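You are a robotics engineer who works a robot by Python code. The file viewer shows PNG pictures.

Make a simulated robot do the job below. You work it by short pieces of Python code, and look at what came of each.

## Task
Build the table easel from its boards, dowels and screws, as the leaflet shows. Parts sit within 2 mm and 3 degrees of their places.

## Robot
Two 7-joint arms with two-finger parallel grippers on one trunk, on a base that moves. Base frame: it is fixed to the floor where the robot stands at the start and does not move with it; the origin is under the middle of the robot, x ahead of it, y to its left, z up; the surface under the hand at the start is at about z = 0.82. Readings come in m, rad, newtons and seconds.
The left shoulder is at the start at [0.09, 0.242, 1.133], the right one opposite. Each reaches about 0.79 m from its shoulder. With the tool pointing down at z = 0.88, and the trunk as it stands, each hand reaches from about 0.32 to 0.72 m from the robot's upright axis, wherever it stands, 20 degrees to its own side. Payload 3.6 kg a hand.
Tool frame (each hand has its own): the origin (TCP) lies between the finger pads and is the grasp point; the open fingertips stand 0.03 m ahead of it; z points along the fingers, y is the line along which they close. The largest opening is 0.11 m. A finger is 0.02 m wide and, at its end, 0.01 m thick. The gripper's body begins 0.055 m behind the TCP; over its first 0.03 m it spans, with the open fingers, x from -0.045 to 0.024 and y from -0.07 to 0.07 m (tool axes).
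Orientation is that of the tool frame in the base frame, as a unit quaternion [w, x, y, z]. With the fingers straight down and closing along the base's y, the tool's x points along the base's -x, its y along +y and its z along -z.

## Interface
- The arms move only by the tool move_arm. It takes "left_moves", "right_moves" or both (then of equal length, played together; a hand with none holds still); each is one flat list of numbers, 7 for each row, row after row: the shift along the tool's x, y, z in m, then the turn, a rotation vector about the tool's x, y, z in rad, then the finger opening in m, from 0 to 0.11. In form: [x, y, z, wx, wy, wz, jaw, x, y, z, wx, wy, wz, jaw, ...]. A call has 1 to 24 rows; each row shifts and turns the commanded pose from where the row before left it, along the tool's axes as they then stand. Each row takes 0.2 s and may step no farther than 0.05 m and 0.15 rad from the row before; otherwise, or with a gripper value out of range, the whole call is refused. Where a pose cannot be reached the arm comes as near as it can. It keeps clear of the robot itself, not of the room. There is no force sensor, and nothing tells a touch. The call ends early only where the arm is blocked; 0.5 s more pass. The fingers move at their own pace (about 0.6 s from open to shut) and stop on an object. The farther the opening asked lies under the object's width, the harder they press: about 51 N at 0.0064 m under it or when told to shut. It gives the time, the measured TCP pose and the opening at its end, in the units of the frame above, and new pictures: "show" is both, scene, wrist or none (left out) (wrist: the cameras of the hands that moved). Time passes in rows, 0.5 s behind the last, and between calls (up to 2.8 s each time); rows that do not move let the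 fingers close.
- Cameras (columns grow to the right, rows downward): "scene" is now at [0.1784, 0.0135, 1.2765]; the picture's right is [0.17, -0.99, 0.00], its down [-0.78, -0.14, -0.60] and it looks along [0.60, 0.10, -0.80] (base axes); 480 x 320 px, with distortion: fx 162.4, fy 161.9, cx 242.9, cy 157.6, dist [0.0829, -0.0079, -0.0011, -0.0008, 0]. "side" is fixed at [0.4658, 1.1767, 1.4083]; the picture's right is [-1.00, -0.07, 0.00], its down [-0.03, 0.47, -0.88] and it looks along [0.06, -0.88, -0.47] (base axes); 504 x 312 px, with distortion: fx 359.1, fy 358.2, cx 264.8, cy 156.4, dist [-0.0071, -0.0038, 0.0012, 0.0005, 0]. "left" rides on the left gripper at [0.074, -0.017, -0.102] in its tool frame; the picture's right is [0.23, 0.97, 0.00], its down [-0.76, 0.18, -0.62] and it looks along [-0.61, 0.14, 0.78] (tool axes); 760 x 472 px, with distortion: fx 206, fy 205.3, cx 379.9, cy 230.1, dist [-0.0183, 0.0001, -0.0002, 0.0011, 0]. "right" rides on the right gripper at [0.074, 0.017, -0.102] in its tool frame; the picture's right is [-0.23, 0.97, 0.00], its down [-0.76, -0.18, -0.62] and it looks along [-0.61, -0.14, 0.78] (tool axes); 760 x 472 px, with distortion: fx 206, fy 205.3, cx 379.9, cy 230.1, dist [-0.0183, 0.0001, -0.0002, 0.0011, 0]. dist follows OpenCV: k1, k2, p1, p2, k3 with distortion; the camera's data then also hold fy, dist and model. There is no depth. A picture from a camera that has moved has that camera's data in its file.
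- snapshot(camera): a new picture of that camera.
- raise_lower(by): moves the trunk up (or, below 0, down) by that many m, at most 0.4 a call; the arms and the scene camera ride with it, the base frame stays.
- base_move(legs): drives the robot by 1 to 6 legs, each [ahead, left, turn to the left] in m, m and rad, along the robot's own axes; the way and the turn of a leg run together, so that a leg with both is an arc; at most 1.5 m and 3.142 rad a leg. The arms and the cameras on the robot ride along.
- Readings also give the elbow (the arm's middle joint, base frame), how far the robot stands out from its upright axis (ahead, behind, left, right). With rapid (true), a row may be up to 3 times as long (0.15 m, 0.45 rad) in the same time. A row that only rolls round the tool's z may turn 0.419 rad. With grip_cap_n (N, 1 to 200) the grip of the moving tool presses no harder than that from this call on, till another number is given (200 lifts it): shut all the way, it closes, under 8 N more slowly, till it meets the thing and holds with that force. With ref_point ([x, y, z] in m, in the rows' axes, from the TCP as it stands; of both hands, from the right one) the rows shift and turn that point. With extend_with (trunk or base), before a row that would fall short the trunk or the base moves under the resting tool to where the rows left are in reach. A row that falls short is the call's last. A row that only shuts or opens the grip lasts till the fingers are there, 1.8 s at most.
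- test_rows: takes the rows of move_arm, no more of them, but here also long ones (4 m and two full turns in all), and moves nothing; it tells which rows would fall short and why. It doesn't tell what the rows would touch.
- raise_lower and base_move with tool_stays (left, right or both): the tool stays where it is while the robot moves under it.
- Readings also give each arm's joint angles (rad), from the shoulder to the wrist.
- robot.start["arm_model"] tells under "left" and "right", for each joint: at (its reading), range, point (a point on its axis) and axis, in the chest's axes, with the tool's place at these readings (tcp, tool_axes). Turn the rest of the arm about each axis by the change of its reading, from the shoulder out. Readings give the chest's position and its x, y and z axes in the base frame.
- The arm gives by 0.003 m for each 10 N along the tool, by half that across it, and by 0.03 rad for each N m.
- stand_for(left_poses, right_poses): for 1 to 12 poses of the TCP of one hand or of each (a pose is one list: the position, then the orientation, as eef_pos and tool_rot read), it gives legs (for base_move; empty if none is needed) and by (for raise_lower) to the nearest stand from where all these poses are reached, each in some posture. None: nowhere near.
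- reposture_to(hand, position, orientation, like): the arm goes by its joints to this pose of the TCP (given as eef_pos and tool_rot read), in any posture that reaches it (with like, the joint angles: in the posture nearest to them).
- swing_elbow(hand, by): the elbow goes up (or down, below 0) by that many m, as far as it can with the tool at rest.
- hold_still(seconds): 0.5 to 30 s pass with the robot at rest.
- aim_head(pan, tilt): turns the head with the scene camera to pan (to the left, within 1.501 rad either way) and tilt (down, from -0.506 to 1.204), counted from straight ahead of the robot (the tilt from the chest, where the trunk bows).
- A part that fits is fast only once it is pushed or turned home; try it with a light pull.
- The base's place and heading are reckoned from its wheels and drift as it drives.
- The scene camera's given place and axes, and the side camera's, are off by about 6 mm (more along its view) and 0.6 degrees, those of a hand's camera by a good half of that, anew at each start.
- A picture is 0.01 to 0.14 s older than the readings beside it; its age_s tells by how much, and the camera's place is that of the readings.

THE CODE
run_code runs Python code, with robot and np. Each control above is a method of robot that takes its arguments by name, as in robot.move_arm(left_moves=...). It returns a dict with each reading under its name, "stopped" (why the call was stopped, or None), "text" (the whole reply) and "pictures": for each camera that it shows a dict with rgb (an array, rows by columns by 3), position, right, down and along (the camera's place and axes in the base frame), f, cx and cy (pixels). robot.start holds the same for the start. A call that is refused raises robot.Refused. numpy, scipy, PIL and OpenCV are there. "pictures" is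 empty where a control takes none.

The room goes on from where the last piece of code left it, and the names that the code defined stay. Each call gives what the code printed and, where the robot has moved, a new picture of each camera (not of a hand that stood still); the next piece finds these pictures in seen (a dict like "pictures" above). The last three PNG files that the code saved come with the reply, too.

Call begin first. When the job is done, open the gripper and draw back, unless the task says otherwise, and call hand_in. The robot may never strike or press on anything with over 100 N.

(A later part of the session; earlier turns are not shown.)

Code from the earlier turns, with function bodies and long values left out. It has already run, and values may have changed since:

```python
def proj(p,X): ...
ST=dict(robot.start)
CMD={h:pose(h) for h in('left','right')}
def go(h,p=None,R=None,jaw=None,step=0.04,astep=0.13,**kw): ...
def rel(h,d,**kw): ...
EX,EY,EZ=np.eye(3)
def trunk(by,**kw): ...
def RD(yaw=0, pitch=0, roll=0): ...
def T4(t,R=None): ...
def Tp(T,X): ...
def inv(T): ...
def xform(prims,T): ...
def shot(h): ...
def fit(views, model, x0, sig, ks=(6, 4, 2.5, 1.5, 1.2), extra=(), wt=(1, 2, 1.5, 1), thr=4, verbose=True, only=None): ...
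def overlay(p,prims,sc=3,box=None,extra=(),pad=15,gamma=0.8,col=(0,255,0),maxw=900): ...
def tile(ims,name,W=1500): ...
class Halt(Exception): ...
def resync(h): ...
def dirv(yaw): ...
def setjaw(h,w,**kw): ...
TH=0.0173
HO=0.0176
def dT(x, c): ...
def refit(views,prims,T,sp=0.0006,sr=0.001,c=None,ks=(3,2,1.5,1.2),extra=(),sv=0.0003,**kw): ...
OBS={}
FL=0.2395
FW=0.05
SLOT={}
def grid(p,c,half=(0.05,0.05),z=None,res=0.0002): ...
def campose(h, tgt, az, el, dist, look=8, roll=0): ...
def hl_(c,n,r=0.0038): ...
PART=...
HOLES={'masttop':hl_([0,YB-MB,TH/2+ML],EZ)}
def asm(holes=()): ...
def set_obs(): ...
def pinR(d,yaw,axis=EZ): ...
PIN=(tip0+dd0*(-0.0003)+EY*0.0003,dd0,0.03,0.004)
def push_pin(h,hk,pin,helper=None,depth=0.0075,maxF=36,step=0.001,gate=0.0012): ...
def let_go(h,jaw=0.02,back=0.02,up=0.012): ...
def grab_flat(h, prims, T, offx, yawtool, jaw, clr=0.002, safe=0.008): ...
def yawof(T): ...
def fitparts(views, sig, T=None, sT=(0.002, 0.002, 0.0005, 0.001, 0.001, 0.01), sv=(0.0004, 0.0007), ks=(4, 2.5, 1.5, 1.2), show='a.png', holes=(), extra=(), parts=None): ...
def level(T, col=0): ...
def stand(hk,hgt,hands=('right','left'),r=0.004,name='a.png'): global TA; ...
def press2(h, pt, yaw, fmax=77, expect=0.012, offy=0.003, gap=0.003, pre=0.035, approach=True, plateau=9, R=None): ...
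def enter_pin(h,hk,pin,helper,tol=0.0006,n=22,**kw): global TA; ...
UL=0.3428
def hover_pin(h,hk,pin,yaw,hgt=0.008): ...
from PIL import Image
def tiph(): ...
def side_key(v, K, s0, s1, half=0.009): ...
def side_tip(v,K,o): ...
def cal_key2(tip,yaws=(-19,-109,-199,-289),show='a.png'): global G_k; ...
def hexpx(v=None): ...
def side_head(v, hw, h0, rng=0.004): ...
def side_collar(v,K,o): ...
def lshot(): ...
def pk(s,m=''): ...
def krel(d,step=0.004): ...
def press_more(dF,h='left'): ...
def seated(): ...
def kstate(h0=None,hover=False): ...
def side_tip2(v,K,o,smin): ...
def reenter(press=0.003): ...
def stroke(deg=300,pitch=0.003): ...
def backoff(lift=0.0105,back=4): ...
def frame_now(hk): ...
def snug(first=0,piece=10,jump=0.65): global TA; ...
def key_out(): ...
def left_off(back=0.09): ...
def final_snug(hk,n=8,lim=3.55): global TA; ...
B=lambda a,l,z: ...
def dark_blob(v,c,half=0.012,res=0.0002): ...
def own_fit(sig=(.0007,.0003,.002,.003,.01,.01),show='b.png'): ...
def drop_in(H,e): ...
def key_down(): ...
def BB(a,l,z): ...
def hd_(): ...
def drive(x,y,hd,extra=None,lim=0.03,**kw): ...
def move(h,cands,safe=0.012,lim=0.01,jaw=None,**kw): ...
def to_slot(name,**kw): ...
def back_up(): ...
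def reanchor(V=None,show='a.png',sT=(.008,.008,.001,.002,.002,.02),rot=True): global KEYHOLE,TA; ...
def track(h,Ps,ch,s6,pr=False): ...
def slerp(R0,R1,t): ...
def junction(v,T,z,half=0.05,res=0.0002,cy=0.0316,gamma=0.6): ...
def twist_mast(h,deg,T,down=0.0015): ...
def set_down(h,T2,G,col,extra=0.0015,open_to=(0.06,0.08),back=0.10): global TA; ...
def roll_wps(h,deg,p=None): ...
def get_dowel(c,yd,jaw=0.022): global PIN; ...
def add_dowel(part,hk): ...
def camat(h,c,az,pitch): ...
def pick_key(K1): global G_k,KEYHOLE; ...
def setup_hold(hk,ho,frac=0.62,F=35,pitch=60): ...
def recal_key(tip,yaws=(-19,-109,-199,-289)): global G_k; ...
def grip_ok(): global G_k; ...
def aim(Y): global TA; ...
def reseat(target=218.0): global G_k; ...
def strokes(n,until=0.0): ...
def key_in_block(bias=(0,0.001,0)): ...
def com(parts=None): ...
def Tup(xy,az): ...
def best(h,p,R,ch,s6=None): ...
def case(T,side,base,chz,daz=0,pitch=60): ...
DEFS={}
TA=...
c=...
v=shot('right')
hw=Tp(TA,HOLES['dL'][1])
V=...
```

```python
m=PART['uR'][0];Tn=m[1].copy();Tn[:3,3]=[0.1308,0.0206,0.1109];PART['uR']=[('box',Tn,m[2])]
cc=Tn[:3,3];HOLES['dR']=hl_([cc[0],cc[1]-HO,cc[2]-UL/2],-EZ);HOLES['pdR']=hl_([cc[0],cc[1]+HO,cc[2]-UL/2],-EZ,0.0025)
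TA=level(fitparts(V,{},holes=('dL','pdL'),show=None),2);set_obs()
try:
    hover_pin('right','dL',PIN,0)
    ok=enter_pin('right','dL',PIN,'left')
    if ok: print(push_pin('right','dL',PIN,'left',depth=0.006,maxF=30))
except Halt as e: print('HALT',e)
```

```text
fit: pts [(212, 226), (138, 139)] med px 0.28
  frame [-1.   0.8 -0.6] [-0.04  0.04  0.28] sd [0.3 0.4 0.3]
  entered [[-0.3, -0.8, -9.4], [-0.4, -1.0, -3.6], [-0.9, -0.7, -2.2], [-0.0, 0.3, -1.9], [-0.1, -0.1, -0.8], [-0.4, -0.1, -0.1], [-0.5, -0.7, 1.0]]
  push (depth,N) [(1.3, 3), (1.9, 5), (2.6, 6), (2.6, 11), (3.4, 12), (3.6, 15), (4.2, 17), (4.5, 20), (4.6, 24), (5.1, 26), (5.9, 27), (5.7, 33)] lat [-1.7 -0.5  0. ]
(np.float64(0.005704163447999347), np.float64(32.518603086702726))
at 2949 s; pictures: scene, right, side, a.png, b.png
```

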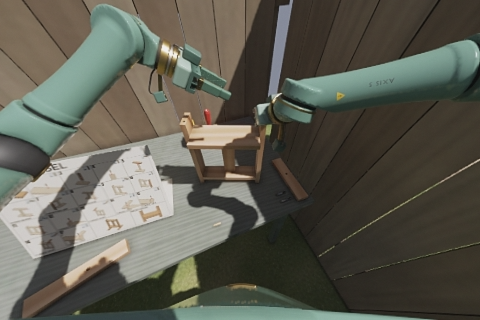

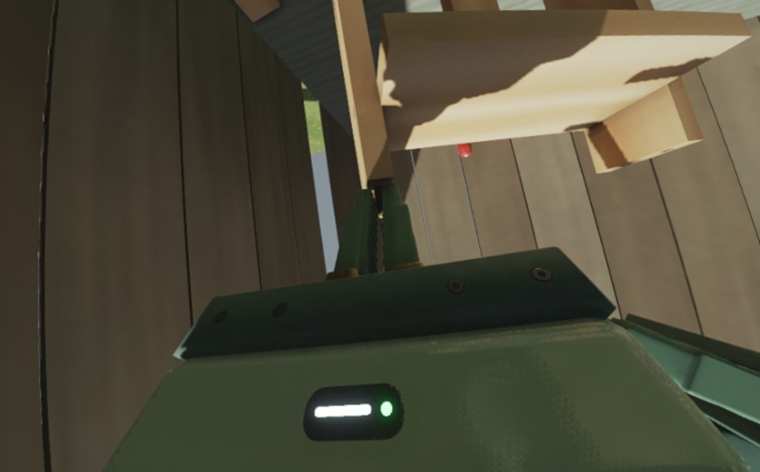

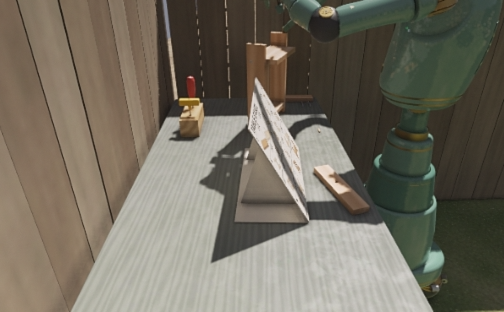

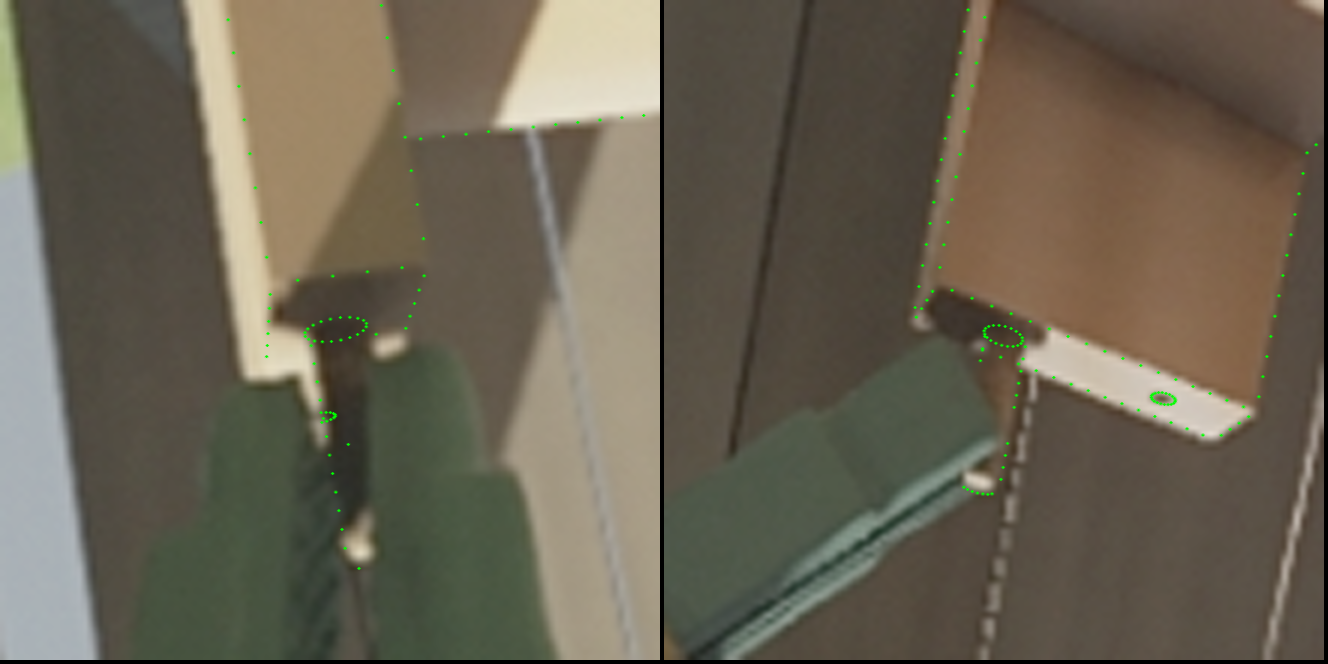

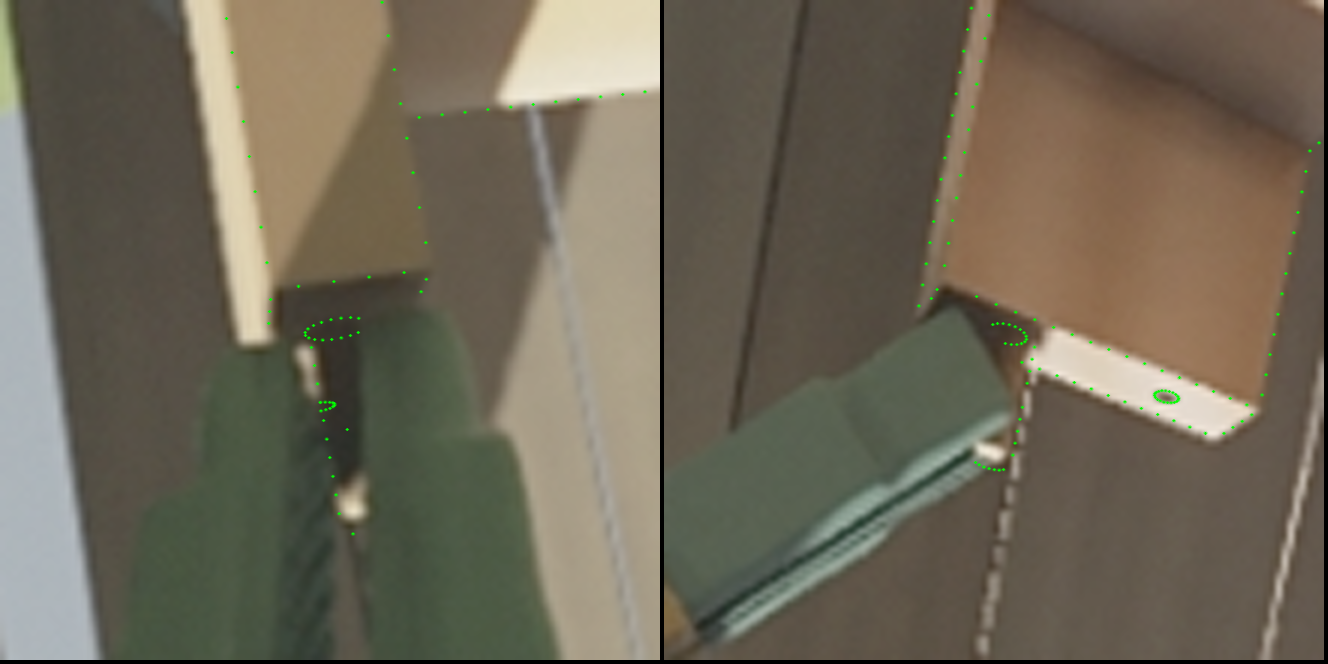

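```python
let_go('right')
top,hg=stand('dL',0.024);print(top,hg,Tp(TA,HOLES['dL'][1]))
```

```text
fit: pts [(269, 324), (99, 99)] med px 0.19
  frame [-0.2  1.  -0.1] [ 0.    0.01 -0.  ] sd [0.3 0.3 0.2]
 fit: pts [(35, 38), (38, 38)] med px 0.21
  stand [ 0.2241 -1.0199 21.5192 -0.1236 -0.4335] [0.1583 0.1851 0.146  0.2919 0.3139]
[ 0.5176 -0.3745  1.1851] 0.021519167211522576 [ 0.5162 -0.3746  1.1636]
at 2952 s; pictures: scene, right, side, a.png
```

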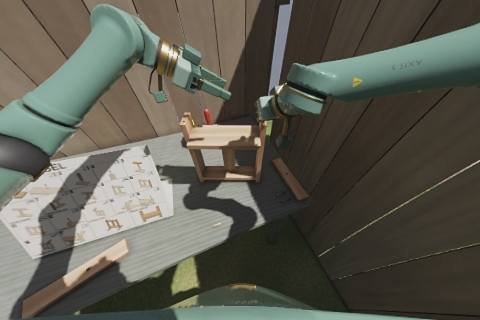

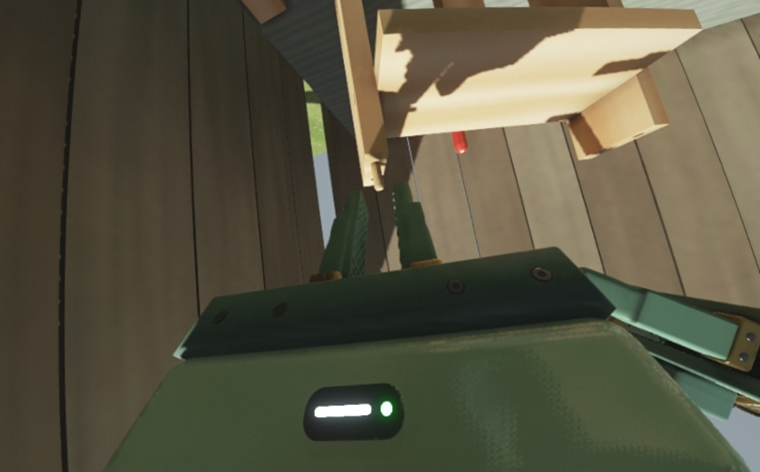

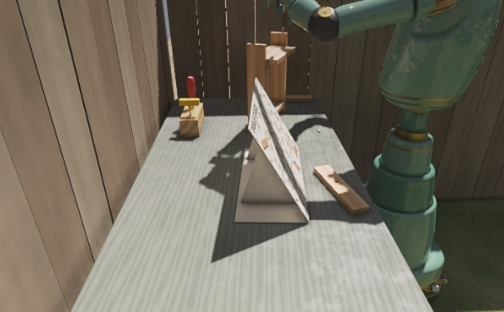

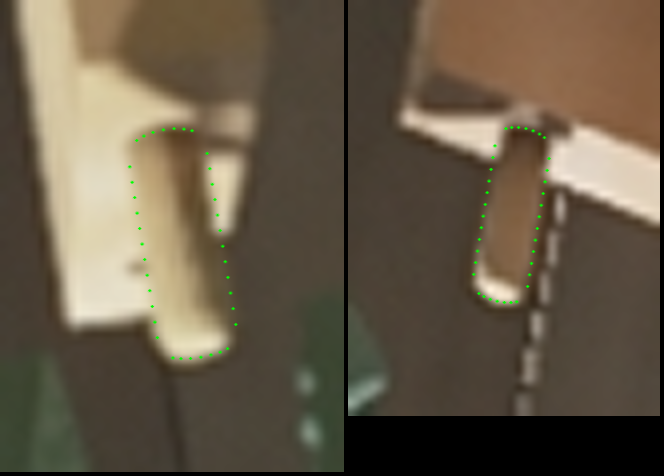

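```python
try:
    rel('left',[0,0.04,0],quiet=True);resync('left')
    rel('right',[-0.01,0,0.04],quiet=True)
    sk,F=press2('right',top+[0,0,0.0008],-10,fmax=75,expect=0.0127)
    go('right',*camat('right',top+[-0.13,0,0.08],-5,45),quiet=True)
    top,hg=stand('dL',0.0095);print(top,hg,Tp(TA,HOLES['dL'][1]))
except Halt as e: print('HALT',e)
```

```text
press fmax [(-2.5, 1), (-0.1, -2), (1.6, 2), (1.5, 13), (2.5, 19), (3.0, 28), (4.0, 34), (5.9, 38), (6.9, 45), (8.3, 50), (9.8, 55), (10.5, 57), (11.4, 58), (11.9, 61), (12.0, 65), (13.1, 66), (13.8, 67), (14.1, 71), (14.6, 73), (14.7, 78)]
 fit: pts [(146, 153), (108, 118)] med px 0.16
  frame [-0.4 -1.3 -0.3] [-0.    0.01 -0.03] sd [0.3 0.4 0.2]
 fit: pts [(35, 38), (38, 38)] med px 0.52
  stand [-0.0289 -0.7138  7.9385 -0.123  -0.3707] [0.1323 0.247  0.233  0.243  0.3978]
[ 0.5168 -0.376   1.1715] 0.007938535052247361 [ 0.5157 -0.3759  1.1636]
at 2972 s; pictures: scene, right, left, side, a.png
```

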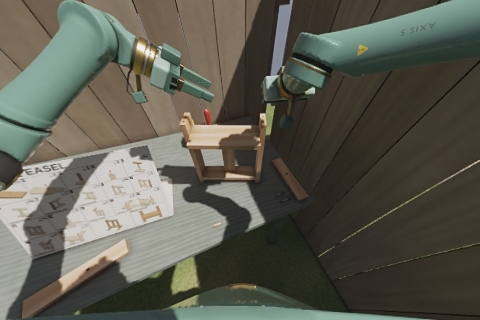

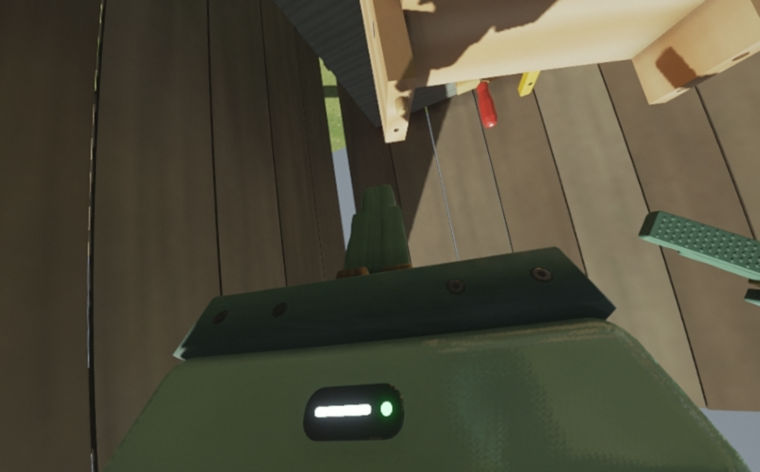

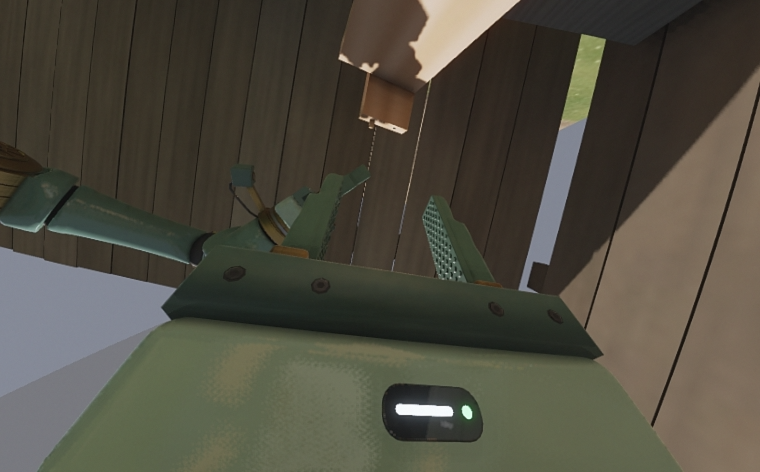

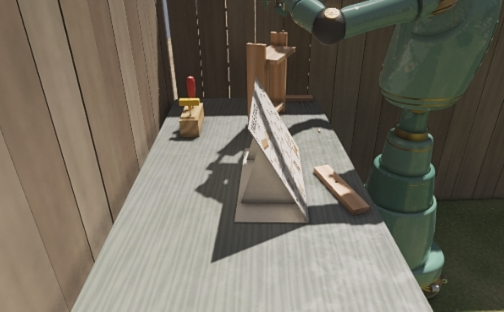

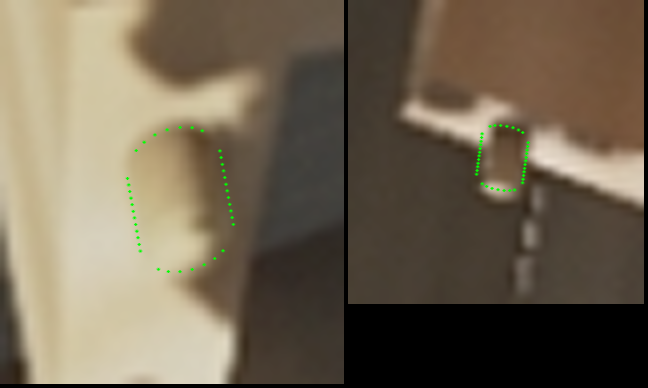

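```python
add_dowel('uL','dL');set_obs()
for n in ['grab_flat','look2','corr2','enter2','push2','tips','look_part','servo_part','push_part']: print(DEFS[n][-1][0],DEFS[n][-1][1],'\n')
```

```text
code93 def grab_flat(h,prims,T,offx,yawtool,jaw,clr=0.002,safe=0.008):
    # tool down over a flat board whose frame T has x along its length
    ax=T[:3,0].copy();yw=np.degrees(np.arctan2(ax[1],ax[0]))
    if abs(wrap(np.radians(yw-yawtool)))>np.pi/2: yw+=180
    g=T[:3,3]+dirv(yw)*offx;g[2]=ZT+0.03+clr;R=RD(yw,0)
    fine(h,g+[0,0,0.028],R,jaw=jaw,safe=safe,tol=0.0015,n=2);go(h,g,R,step=0.01,quiet=True,check=False);setjaw(h,0.0)
    B=shot(h);T2=refit([B],prims,T,sp=[0.002,0.002,0.0003],sr=[3e-4,3e-4,0.015]);print('  width',ST[h+'_width'],'moved',refit.x*1000)
    return inv(T4(*B['T']))@T2 

code167 def look2(h,prims,G,pts,tp,helper,show='a.png',sA=(.0006,.0006,.0004,.001,.001,.003),sB=(.0003,.002),ks=(3,2,1.3)):
    views=[shot(h)]+([shot(helper)] if helper else []);Tt=T4(*views[0]['T']);Tb=Tt@G;c=Tp(TA,np.mean(tp,0))
    TA2,Tb2=fit2(views,asm(),TA,prims,Tb,c,Tt[:3,3],sA,[sB[0]]*3+[sB[1]]*3,ks=ks)
    E=np.array([Tp(TA2,t)-Tp(Tb2,p) for t,p in zip(tp,pts)]);look2.TA=TA2;look2.Tb=Tb2;look2.views=views;look2.lag=Tt[:3,3]-CMD[h][0];look2.G=inv(Tt)@Tb2
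    if show:
        v=views[-1];tile([overlay(v,fit2.pr[-1],maxw=700,gamma=0.6)]+[overlay(v,fit2.pr[-1],sc=9,box=tuple(int(a) for a in np.r_[np.clip(proj(v,Tp(TA2,t))-20,0,None),proj(v,Tp(TA2,t))+20]),gamma=0.5) for t in tp],show)
    return E 

code167 def corr2(h,E,pts,gain,dz,tilt=True):
    P=np.array([Tp(look2.Tb,p) for p in pts]);u=P[0]-P[1];L=np.linalg.norm(u);u/=L;w=np.cross(u,E[0]-E[1])/L
    n=look2.Tb[:3,2]*np.sign(look2.Tb[2,2]);w=w+u*(np.cross(n,EZ)@u)
    a=np.degrees(w);a=np.where(np.abs(a)>0.08,a,0)*gain
    if not tilt: a[:2]=0
    e=E.mean(0)*gain;e[2]=dz;return correct(h,P.mean(0),e,a) 

code168 def enter2(h,prims,G,pts,tp,helper,n=16,tol=0.001,goal=0.0012,**kw):
    push=0
    for i in range(n):
        E=look2(h,prims,G,pts,tp,helper,**kw);dep=E[:,2];L=np.linalg.norm(E[:,:2],axis=1).max();print('  ',(E*1000).round(1).tolist(),'lag',(look2.lag*1000).round(1))
        if dep.min()>goal: return True
        if dep.max()>goal and push<0.006: push+=0.001;corr2(h,E,pts,0.4,-0.001,tilt=False)
        elif dep.max()>-0.0008:
            if L<tol*1.4 and push<0.004: push+=0.001;corr2(h,E,pts,0.35,-0.001,tilt=False)
            else: corr2(h,E,pts,0.4,push+0.0012);push=0
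        elif L<tol: corr2(h,E,pts,0.4,max(dep.max(),-0.002)-0.0003)
        else: corr2(h,E,pts,0.5,min(0,dep.max()+0.0015))
    return False 

code169 def push2(h,prims,G,pts,tp,helper,maxF=40,step=0.0015,goal=0.009,z0=0.0,**kw):
    for i in range(20):
        r=rel(h,[0,0,-step],quiet=True,check=False)
        if r['bad']: break
        E=look2(h,prims,G,pts,tp,helper,sA=(.001,.001,.0004,.003,.003,.005),sB=(.0005,.005),**kw);F=(look2.lag[2]-z0)*3333;print('  ',(E*1000).round(1).tolist(),round(F),(fit2.x[:12]*1000).round(1))
        if F>maxF or E[:,2].min()>goal or (F>22 and E[:,2].min()<0.002):break
    return E,F 

code167 def tips(keys=('ledge','rail'),i=-1): return [PART[k][i][2] for k in keys] 

code101 def look_part(h,prims,G,goal,pt,helper,show=None,sB=(.0003,.003),sA=(.0008,.0008,.0005,.001,.001,.003),ks=(4,2.5,1.5,1.2),holes=(),quiet=False):
    # goal: part pose in the easel frame; pt: point of interest in the part's frame
    views=[shot(h)]+([shot(helper)] if helper else []);Tt=T4(*views[0]['T']);Tb=Tt@G;c=Tp(TA@goal,pt)
    TA2,Tb2=fit2(views,asm(holes),TA,prims,Tb,c,Tt[:3,3],sA,[sB[0]]*3+[sB[1]]*3,ks=ks)
    e=Tp(TA2@goal,pt)-Tp(Tb2,pt);a=rotdeg((TA2@goal)[:3,:3],Tb2[:3,:3]);lag=Tt[:3,3]-CMD[h][0]
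    if not quiet: print('  need mm',(e*1000).round(2),'deg',a.round(2),'asm',(fit2.x[:6]*1000).round(1),'inhand',(fit2.x[6:12]*1000).round(1),'lag',(lag*1000).round(1))
    if show: tile([overlay(p,pr,maxw=740,gamma=0.7) for p,pr in zip(views,fit2.pr)],show)
    look_part.TA=TA2;look_part.G=inv(Tt)@Tb2;look_part.views=views;look_part.Tb=Tb2
    return e,a,lag 

code102 def servo_part(h,prims,G,goal,pt,helper,hgt,tol=0.0004,atol=0.15,n=7,**kw):
    for i in range(n):
        e,a,lag=look_part(h,prims,G,goal,pt,helper,show='a.png',**kw)
        if i>0 and np.linalg.norm(e[:2])<tol and np.abs(a).max()<atol*2 and abs(a[2])<atol and -e[2]<hgt+0.001:break
        if i==n-1:break
        g=1 if i<2 else 0.7
        correct(h,Tp(look_part.Tb,pt),[e[0]*g,e[1]*g,min(0,e[2]+hgt)*(0.7 if i==0 else 1)],np.where(np.abs(a)>atol*0.7,a*g,0))
    return e,a 

code111 def push_part(h,prims,G,goal,pt,helper,maxF=40,step=0.0015,gate=0.0105,n=16,stop=0.0004,**kw):
    e,a,lag0=look_part(h,prims,G,goal,pt,helper,quiet=True,**kw);log=[];c0=CMD[h][0].copy();g0=-e[2];s_=0
    for i in range(n):
        s_+=step;go(h,c0-EZ*s_,quiet=True,check=False)
        e,a,lag=look_part(h,prims,G,goal,pt,helper,show='b.png',quiet=True,**kw);F=(lag[2]-lag0[2])*3333;gap=-e[2]
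        log.append((round(gap*1000,1),round(F),(e[:2]*1000).round(1).tolist(),round(a[2],2)))
        if gap<stop or F>maxF or (F>14 and gap>gate):break
    print('  (gap,N,lat,yaw)',log,'deg',a.round(2),'inhand',(fit2.x[6:12]*1000).round(1))
    push_part.rest=c0-EZ*(s_-F/3333);return gap,F
at 2972 s; pictures: none, as the robot has not moved
```

```python
def footp(hs=0.0176,under=False):
    return [('box',np.eye(4),(FL,FW,TH)),hl_([hs,0,TH/2],EZ,0.0048)]+([hl_([-HO,0,-TH/2],-EZ,0.0038)] if under else [])
TF=OBS['foot1'][0][1].copy();print(TF.round(3),FL,FW)
try:
    move('right',[[(CMD['right'][0]+[-0.02,-0.08,0.0],RD(-5,20)),(np.array([0.47,-0.53,1.2]),RD(0,0))]],jaw=0.08);resync('right')
    move('left',[[(CMD['left'][0]+[0,0.02,0.06],None)]]);
    trunk(-0.085);resync('left');resync('right')
    move('right',[[(np.array([0.47,-0.53,1.05]),RD(5,0)),(np.array([0.47,-0.525,0.93]),RD(7.5,0))]]);resync('right')
    v=shot('right');TF=refit([v],footp(),TF,sp=[0.004,0.004,0.0003],sr=[3e-4,3e-4,0.03]);print(TF[:3,3],yawof(TF))
    Image.fromarray(overlay(v,xform(footp(),TF),maxw=1000,gamma=0.6)).save('a.png')
except Halt as e: print('HALT',e)
```

```text
[[ 0.991 -0.137  0.     0.487]
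 [ 0.137  0.991  0.    -0.524]
 [ 0.     0.     1.     0.829]
 [ 0.     0.     0.     1.   ]] 0.2395 0.05
right hand would fall short: row 6, 7 (row 6: joint 7 at its end (1 is at the shoulder); short by 0.006 m and 0.035 rad; another p
HALT no way
at 2972 s; pictures: scene, side
```

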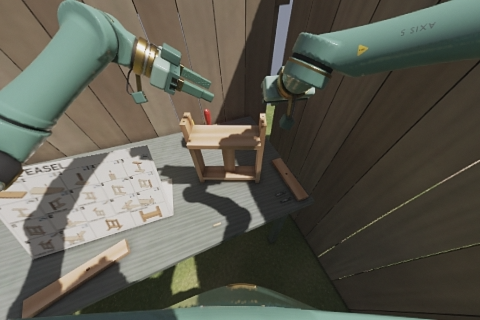

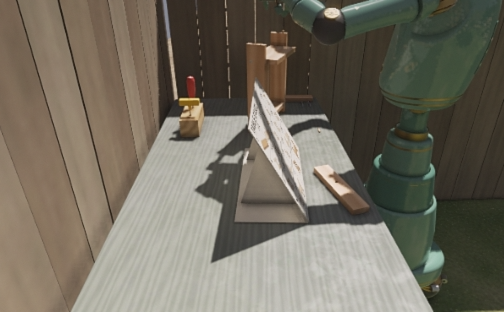

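```python
try:
    move('right',[[(CMD['right'][0]+[-0.02,-0.08,0.0],RD(-25,20)),(np.array([0.46,-0.53,1.24]),RD(-60,0)),(np.array([0.46,-0.53,1.24]),RD(-115,0)),(np.array([0.46,-0.53,1.24]),RD(-172,0))]],jaw=0.08);resync('right')
    move('left',[[(CMD['left'][0]+[0,0.02,0.06],None)]]);
    trunk(-0.085);resync('left');resync('right')
    move('right',[[(np.array([0.47,-0.53,1.05]),RD(-172,0)),(np.array([0.47,-0.526,0.93]),RD(-172,0))]]);resync('right')
    v=shot('right');TF=refit([v],footp(),TF,sp=[0.004,0.004,0.0003],sr=[3e-4,3e-4,0.03]);print(TF[:3,3],yawof(TF))
    Image.fromarray(overlay(v,xform(footp(),TF),maxw=1000,gamma=0.6)).save('a.png')
except Halt as e: print('HALT',e)
```

```text
ok, clearance 0.072
right at [ 0.4567 -0.5312  1.2404] [ 2.009  0.586 -1.946  1.335 -1.789  1.829 -0.269] elb [0.1867, -0.6287, 1.4397] clear 0.135 fenceR w 0.0799
ok, clearance 0.135
left at [ 0.5361 -0.1808  1.3484] [ 1.372  0.682 -0.813  1.548  2.307 -1.541 -0.073] elb [0.3716, 0.1619, 1.301] clear 0.224 leaflet w 0.0598
chest [0.0242, -0.1879, 1.2562] [-0.371, 0.392] None {}
ok, clearance 0.064
right at [ 0.4709 -0.5248  0.929 ] [ 1.583  0.562 -1.895  1.312 -1.957  1.426 -0.03 ] elb [0.2222, -0.6325, 1.2226] clear 0.098 asm w 0.0799
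 fit: pts [(91, 113)] med px 0.22
[ 0.4882 -0.5248  0.83  ] 8.227348724889936
at 2986 s; pictures: scene, right, left, side, a.png
```

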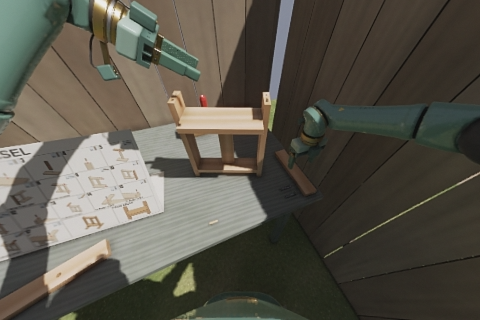

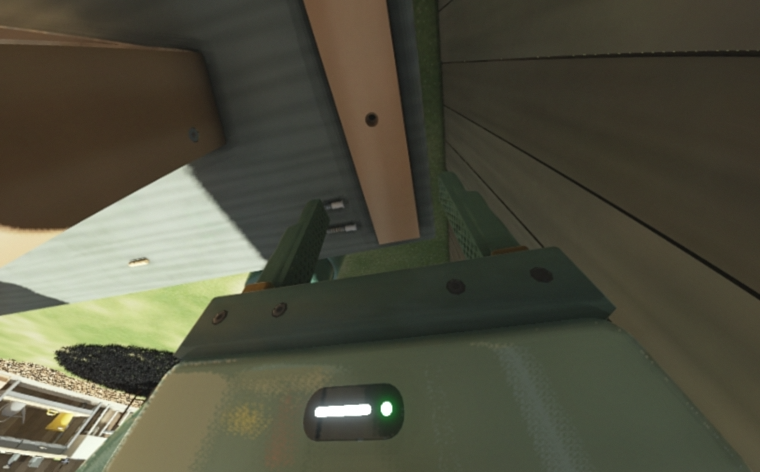

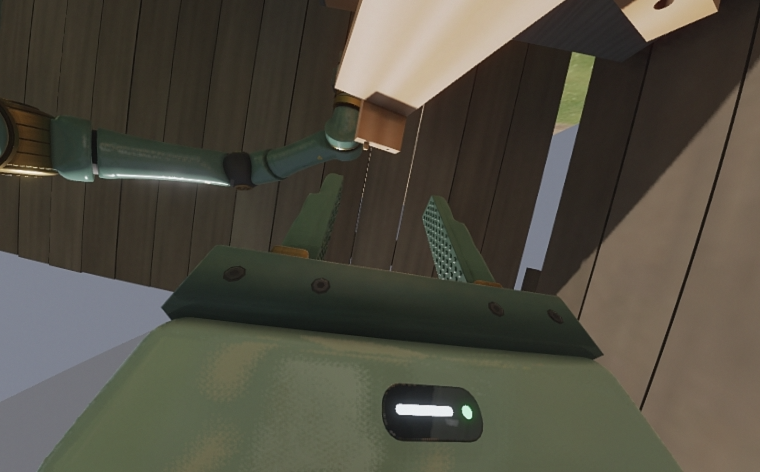

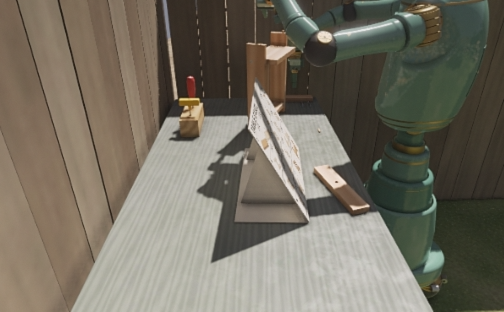

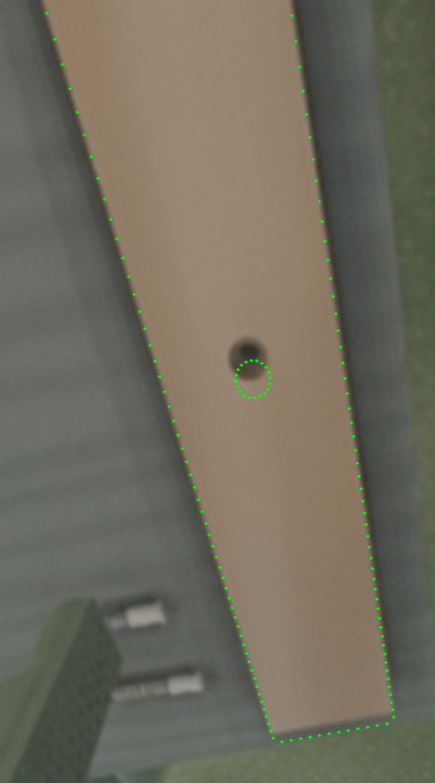

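```python
T0=TF@T4([0.0052,0,0]);v1=v
rel('right',[0.05,0.007,0.06],quiet=True);v2=shot('right')
def model(x,iv):
    pr=xform([('box',np.eye(4),(FL+x[6],FW+x[7],TH)),hl_([0.0176+x[8],x[9],TH/2],EZ,0.0048)],dT(x[:6],T0[:3,3])@T0)
    return xform(pr,dT(x[10:16],v2['position'])) if iv else pr
x=fit([v1,v2],model,np.zeros(16),[.003,.003,.0005,3e-4,3e-4,.02,.002,.001,.002,.001]+[.001]*3+[.001]*3,ks=(5,3,2,1.3));print((x*1000).round(2),(fit.sd*1000).round(2));TF=dT(x[:6],T0[:3,3])@T0
tile([overlay(p,model(x,i),maxw=600,gamma=0.6) for i,p in enumerate([v1,v2])],'a.png')
```

```text
fit: pts [(110, 112), (136, 136)] med px 0.06
[ 1.19  0.1   0.29 -0.    0.   -0.59  1.03  0.41 -0.59  0.06 -0.24 -0.94  0.29 -0.2  -0.11  0.29] [0.22 0.06 0.46 0.3  0.3  0.73 0.68 0.15 0.18 0.1  0.33 0.26 0.51 0.97 0.94 0.78]
at 2987 s; pictures: scene, right, side, a.png
```

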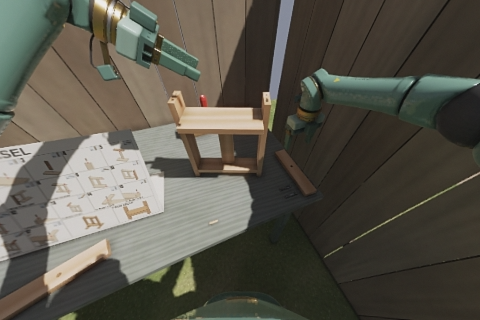

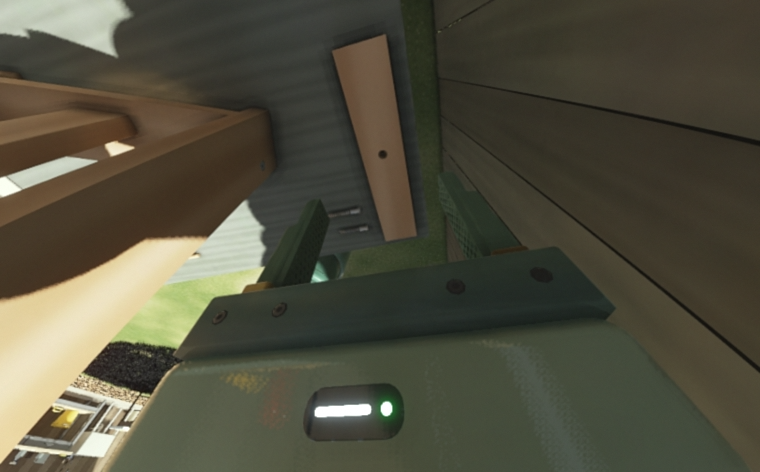

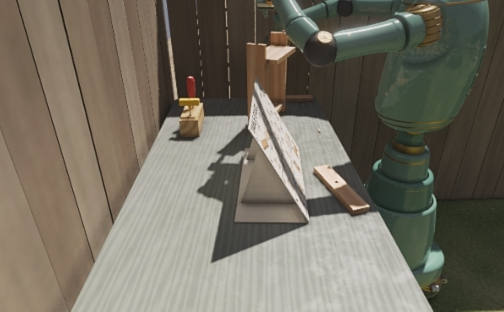

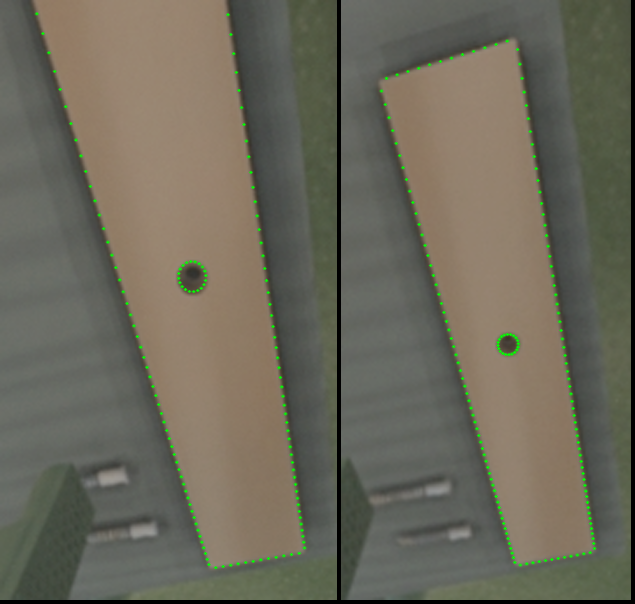

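```python
FL=0.240;HF=0.01707
def footp(under=False):
    return [('box',np.eye(4),(FL,FW,TH)),hl_([HF,0,TH/2],EZ,0.0048)]+([hl_([-HF,0,-TH/2],-EZ,0.0038)] if under else [])
OBS.pop('foot1')
try:
    move('right',[[(np.array([0.478,-0.526,0.92]),RD(-172,0))]],jaw=0.075);resync('right')
    Gf=grab_flat('right',footp(),TF,HF,-172,0.075)
    rel('right',[0,0,0.02],step=0.01,quiet=True,check=False);rel('right',[0,-0.005,0.08],step=0.03,quiet=True,check=False);print(ST['right_width'],Gf.round(4))
    v=shot('right');T2=refit([v],footp(),T4(*v['T'])@Gf,sp=[0.002,0.002,0.0005],sr=[.003,.003,0.01]);print(refit.x*1000);Image.fromarray(overlay(v,xform(footp(),T2),maxw=900,gamma=0.6)).save('a.png')
except Halt as e: print('HALT',e)
```

```text
ok, clearance 0.057
right at [ 0.4776 -0.5247  0.921 ] [ 1.56   0.539 -1.887  1.258 -1.946  1.412 -0.047] elb [0.2288, -0.6243, 1.217] clear 0.097 asm w 0.0747
right fine err [-1.   0.7 -0.1] 0.18 deg iters 0
 fit: pts [(52, 61)] med px 0.11
  width 0.0496 moved [ 0.2137 -0.9264 -0.4003 -0.0087  0.0148  1.4147]
0.0496 [[ 1.      0.0007 -0.0017  0.0182]
 [ 0.0007 -1.     -0.0003  0.0001]
 [-0.0017  0.0003 -1.      0.02  ]
 [ 0.      0.      0.      1.    ]]
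 fit: pts [(51, 61)] med px 0.07
[-0.0511  0.0269 -0.3299 -0.2162  0.6795  0.559 ]
at 2993 s; pictures: scene, right, side, a.png
```

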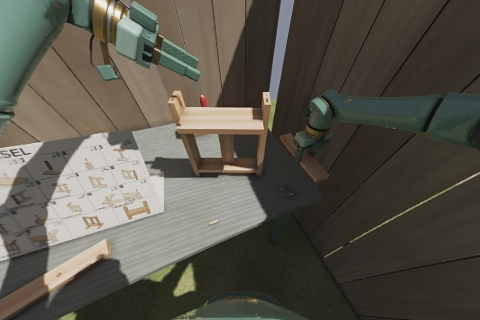

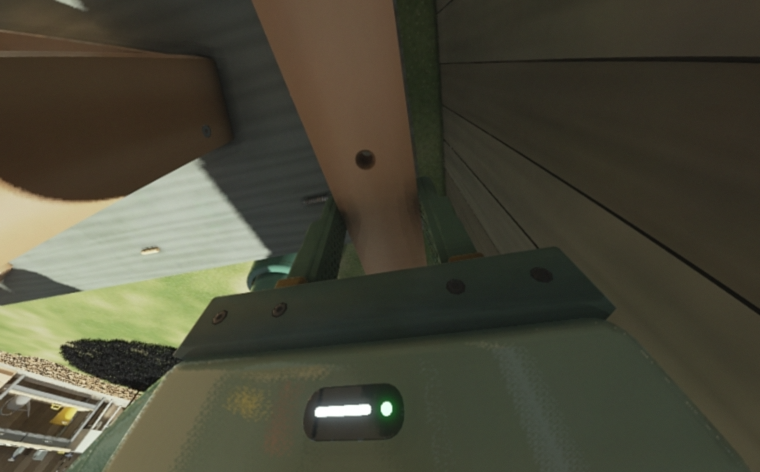

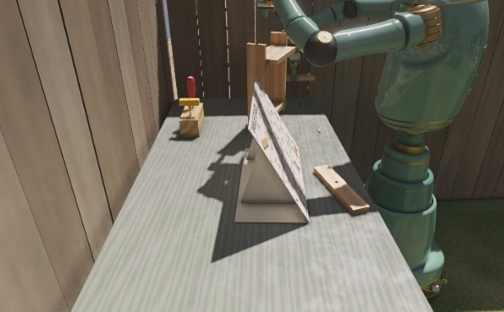

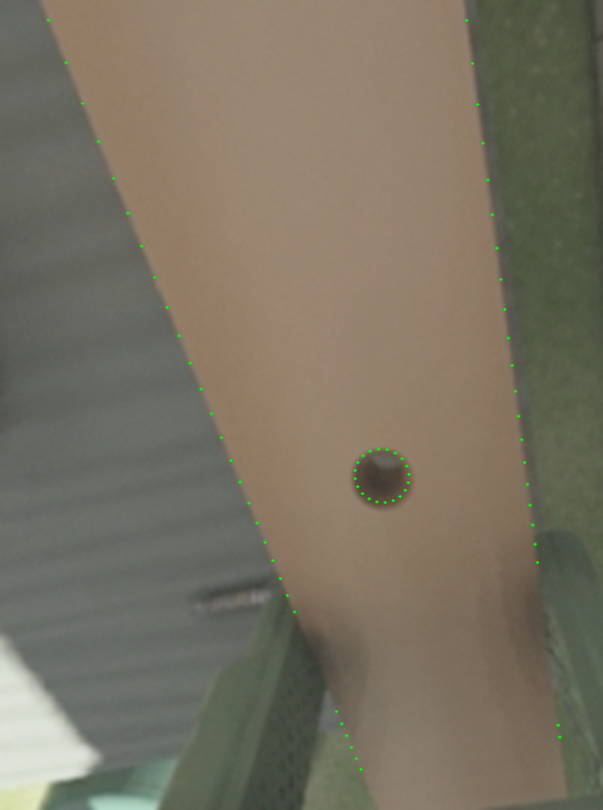

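```python
def foot_goal(u):
    cc=PART[u][0][1][:3,3];return T4(cc-EZ*(UL/2+TH/2),np.column_stack([EY,EX,-EZ]))
def foot_tcp(u,G,hgt): 
    P=TA@foot_goal(u)@inv(G);return P[:3,3]+EZ*hgt,P[:3,:3]
try:
    move('right',[[(np.array([0.47,-0.535,1.16]),None)]]);resync('right')
    trunk(0.10);resync('left');resync('right')
    p,R=foot_tcp('uL',Gf,0.10);print(p)
    move('right',[[(np.array([0.47,-0.52,p[2]]),None),(p,R)]]);resync('right')
    hw=Tp(TA,HOLES['dL'][1])
    move('left',[[(CMD['left'][0]+[-0.06,-0.03,-0.06],RD(a_,60)),camat('left',hw-dirv(a_)*0.27+[0,0,0.03],a_,62)] for a_ in(-70,-60)]);resync('left')
    V=[shot('right'),shot('left')];Tb=T4(*V[0]['T'])@Gf
    tile([overlay(V[1],xform(footp(True),Tb)+xform(asm(),TA),maxw=900,gamma=0.5)],'a.png')
except Halt as e: print('HALT',e)
```

```text
ok, clearance 0.073
right at [ 0.4698 -0.5372  1.1595] [ 2.044  0.616 -1.887  1.361 -1.852  1.887 -0.291] elb [0.1979, -0.6407, 1.348] clear 0.121 fenceR w 0.0496
chest [0.0066, -0.1833, 1.3572] [-0.471, 0.292] None {}
[ 0.5152 -0.3756  1.2922]
ok, clearance 0.068
right at [ 0.5088 -0.3736  1.2969] [ 1.967  0.131 -1.81   0.965 -1.822  1.984  0.15 ] elb [0.2544, -0.5077, 1.4609] clear 0.245 fenceR w 0.0496
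ok, clearance 0.051
left at [ 0.4822 -0.2246  1.2067] [ 0.902  0.745 -0.894  2.03   1.36  -0.967  0.333] elb [0.3203, 0.1911, 1.2118] clear 0.150 asm w 0.0598
at 3002 s; pictures: scene, right, left, side, a.png
```

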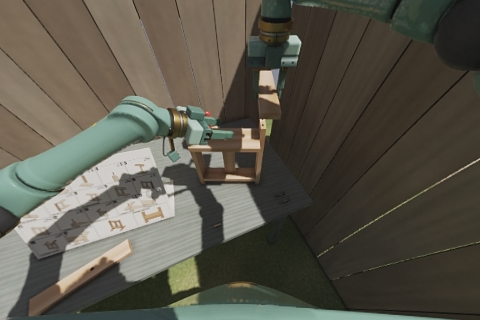

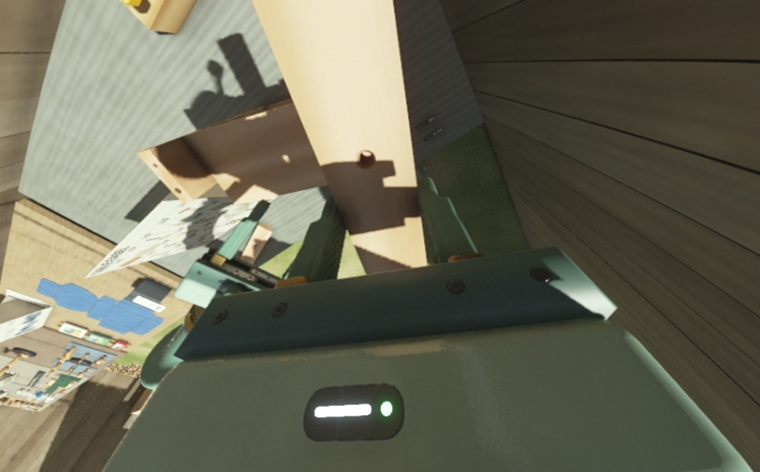

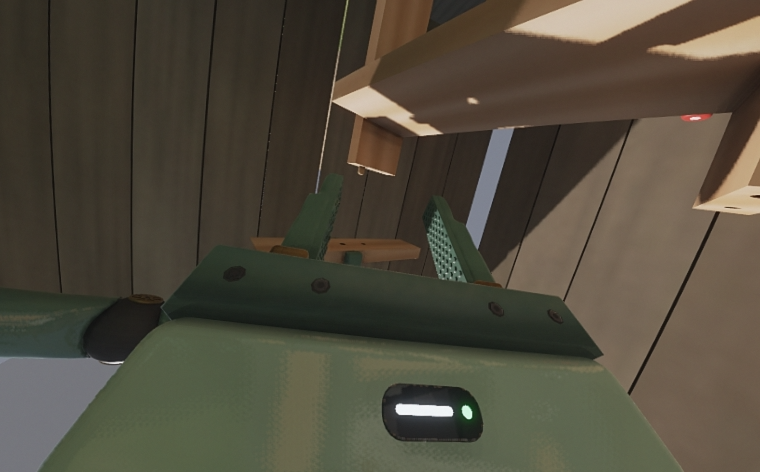

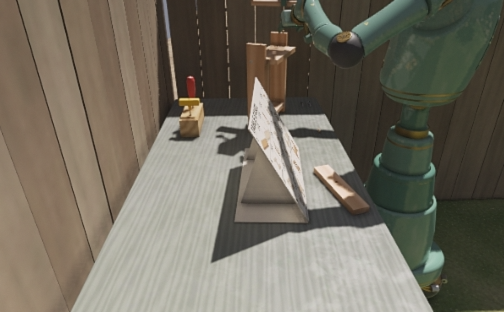

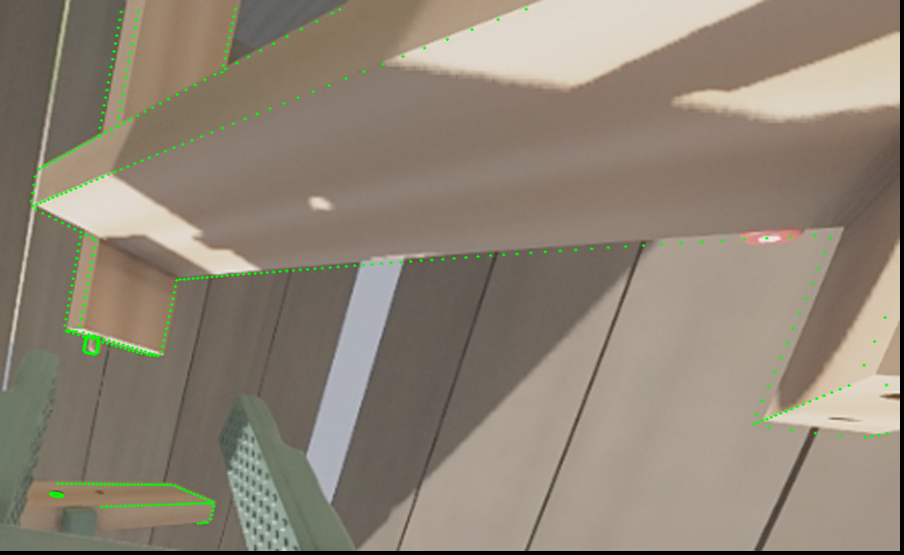

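```python
def model(x,iv):
    pr=xform([('box',np.eye(4),(FL,FW,TH)),hl_([HF,0,TH/2],EZ,0.005),hl_([-HF+x[6],x[7],-TH/2],-EZ,0.0039),hl_([HF+x[8],x[7],-TH/2],-EZ,0.0027)],dT(x[:6],Tb[:3,3])@Tb)
    return xform(pr,dT(x[9:15],V[1]['position'])) if iv else pr
x=fit(V,model,np.zeros(15),[.001,.001,.001,.003,.003,.003,.003,.0003,.003]+[.001]*3+[.002]*3,ks=(3,2,1.3));print((x*1000).round(2),(fit.sd*1000).round(2))
u=proj(V[1],Tb[:3,3]).astype(int);bx=(u[0]-45,u[1]-25,u[0]+70,u[1]+20)
Image.fromarray(np.vstack([overlay(V[1],model(x,1),sc=10,box=bx,gamma=0.5),overlay(V[1],[],sc=10,box=bx,gamma=0.5)])).save('a.png')
T=fitparts(V,{'uL':(.001,.001,.001,.002,.002,.002),'uR':(.001,.001,.001,.002,.002,.002)},holes=('pdL','dR','pdR'),show='b.png',sv=(0.0008,0.001),ks=(6,4,2.5,1.5,1.2),extra=xform(footp()[:1],Tb))
```

```text
fit: pts [(60, 60), (99, 107)] med px 0.12
[-0.3  -0.01 -0.15  1.39 -0.27  1.15  0.41  0.01  0.34  0.25  0.19 -1.03  1.51  0.44  0.53] [0.08 0.07 0.2  2.69 2.08 1.23 0.68 0.28 0.7  0.78 0.84 0.55 1.72 1.69 1.68]
Traceback (most recent call last):
  File "code379", line 6, in <module>
    Image.fromarray(np.vstack([overlay(V[1],model(x,1),sc=10,box=bx,gamma=0.5),overlay(V[1],[],sc=10,box=bx,gamma=0.5)])).save('a.png')
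                                                                               ~~~~~~~^^^^^^^^^^^^^^^^^^^^^^^^^^^^^^^^
  File "code26", line 126, in overlay
    S=samples(prims,p['position'],ds=0.004);ok,uv=visible(p,prims,S,extra);uv=uv[ok];H,W=p['rgb'].shape[:2]
  File "code26", line 44, in samples
    return [np.vstack(a) for a in(X,Tn,N1,N2,ID)]+[cn]
            ~~~~~~~~~^^^
ValueError: need at least one array to concatenate
at 3002 s; pictures: none, as the robot has not moved
```

```python
Image.fromarray(overlay(V[1],model(x,1),sc=10,box=bx,gamma=0.5)).save('a.png')
def set_feet_holes():
    for k,u in(('dL','uL'),('dR','uR')):
        cc=PART[u][0][1][:3,3];HOLES[k]=hl_([cc[0],cc[1]-HF,cc[2]-UL/2],-EZ);HOLES['p'+k]=hl_([cc[0],cc[1]+HF,cc[2]-UL/2],-EZ,0.0025)
set_feet_holes();PART['uL']=PART['uL'][:1];add_dowel('uL','dL')
T=fitparts(V,{'uL':(.001,.001,.001,.002,.002,.002),'uR':(.001,.001,.001,.002,.002,.002)},holes=('pdL','dR','pdR'),show='b.png',sv=(0.0008,0.001),ks=(6,4,2.5,1.5,1.2),extra=xform(footp()[:1],Tb))
```

```text
fit: pts [(214, 219), (270, 287)] med px 0.16
  frame [ 1.2  0.7 -0.6] [-0.01  0.01  0.19] sd [0.6 0.6 0.4]
   uL [ 0.41  0.07 -0.57] [-0.09  0.07  0.03] sd [0.62 0.45 0.2 ] [0.08 0.1  0.11]
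   uR [ 0.17  0.05 -0.15] [-0.07 -0.02  0.07] sd [0.34 0.21 0.14] [0.07 0.1  0.08]
at 3002 s; pictures: a.png, b.png
```

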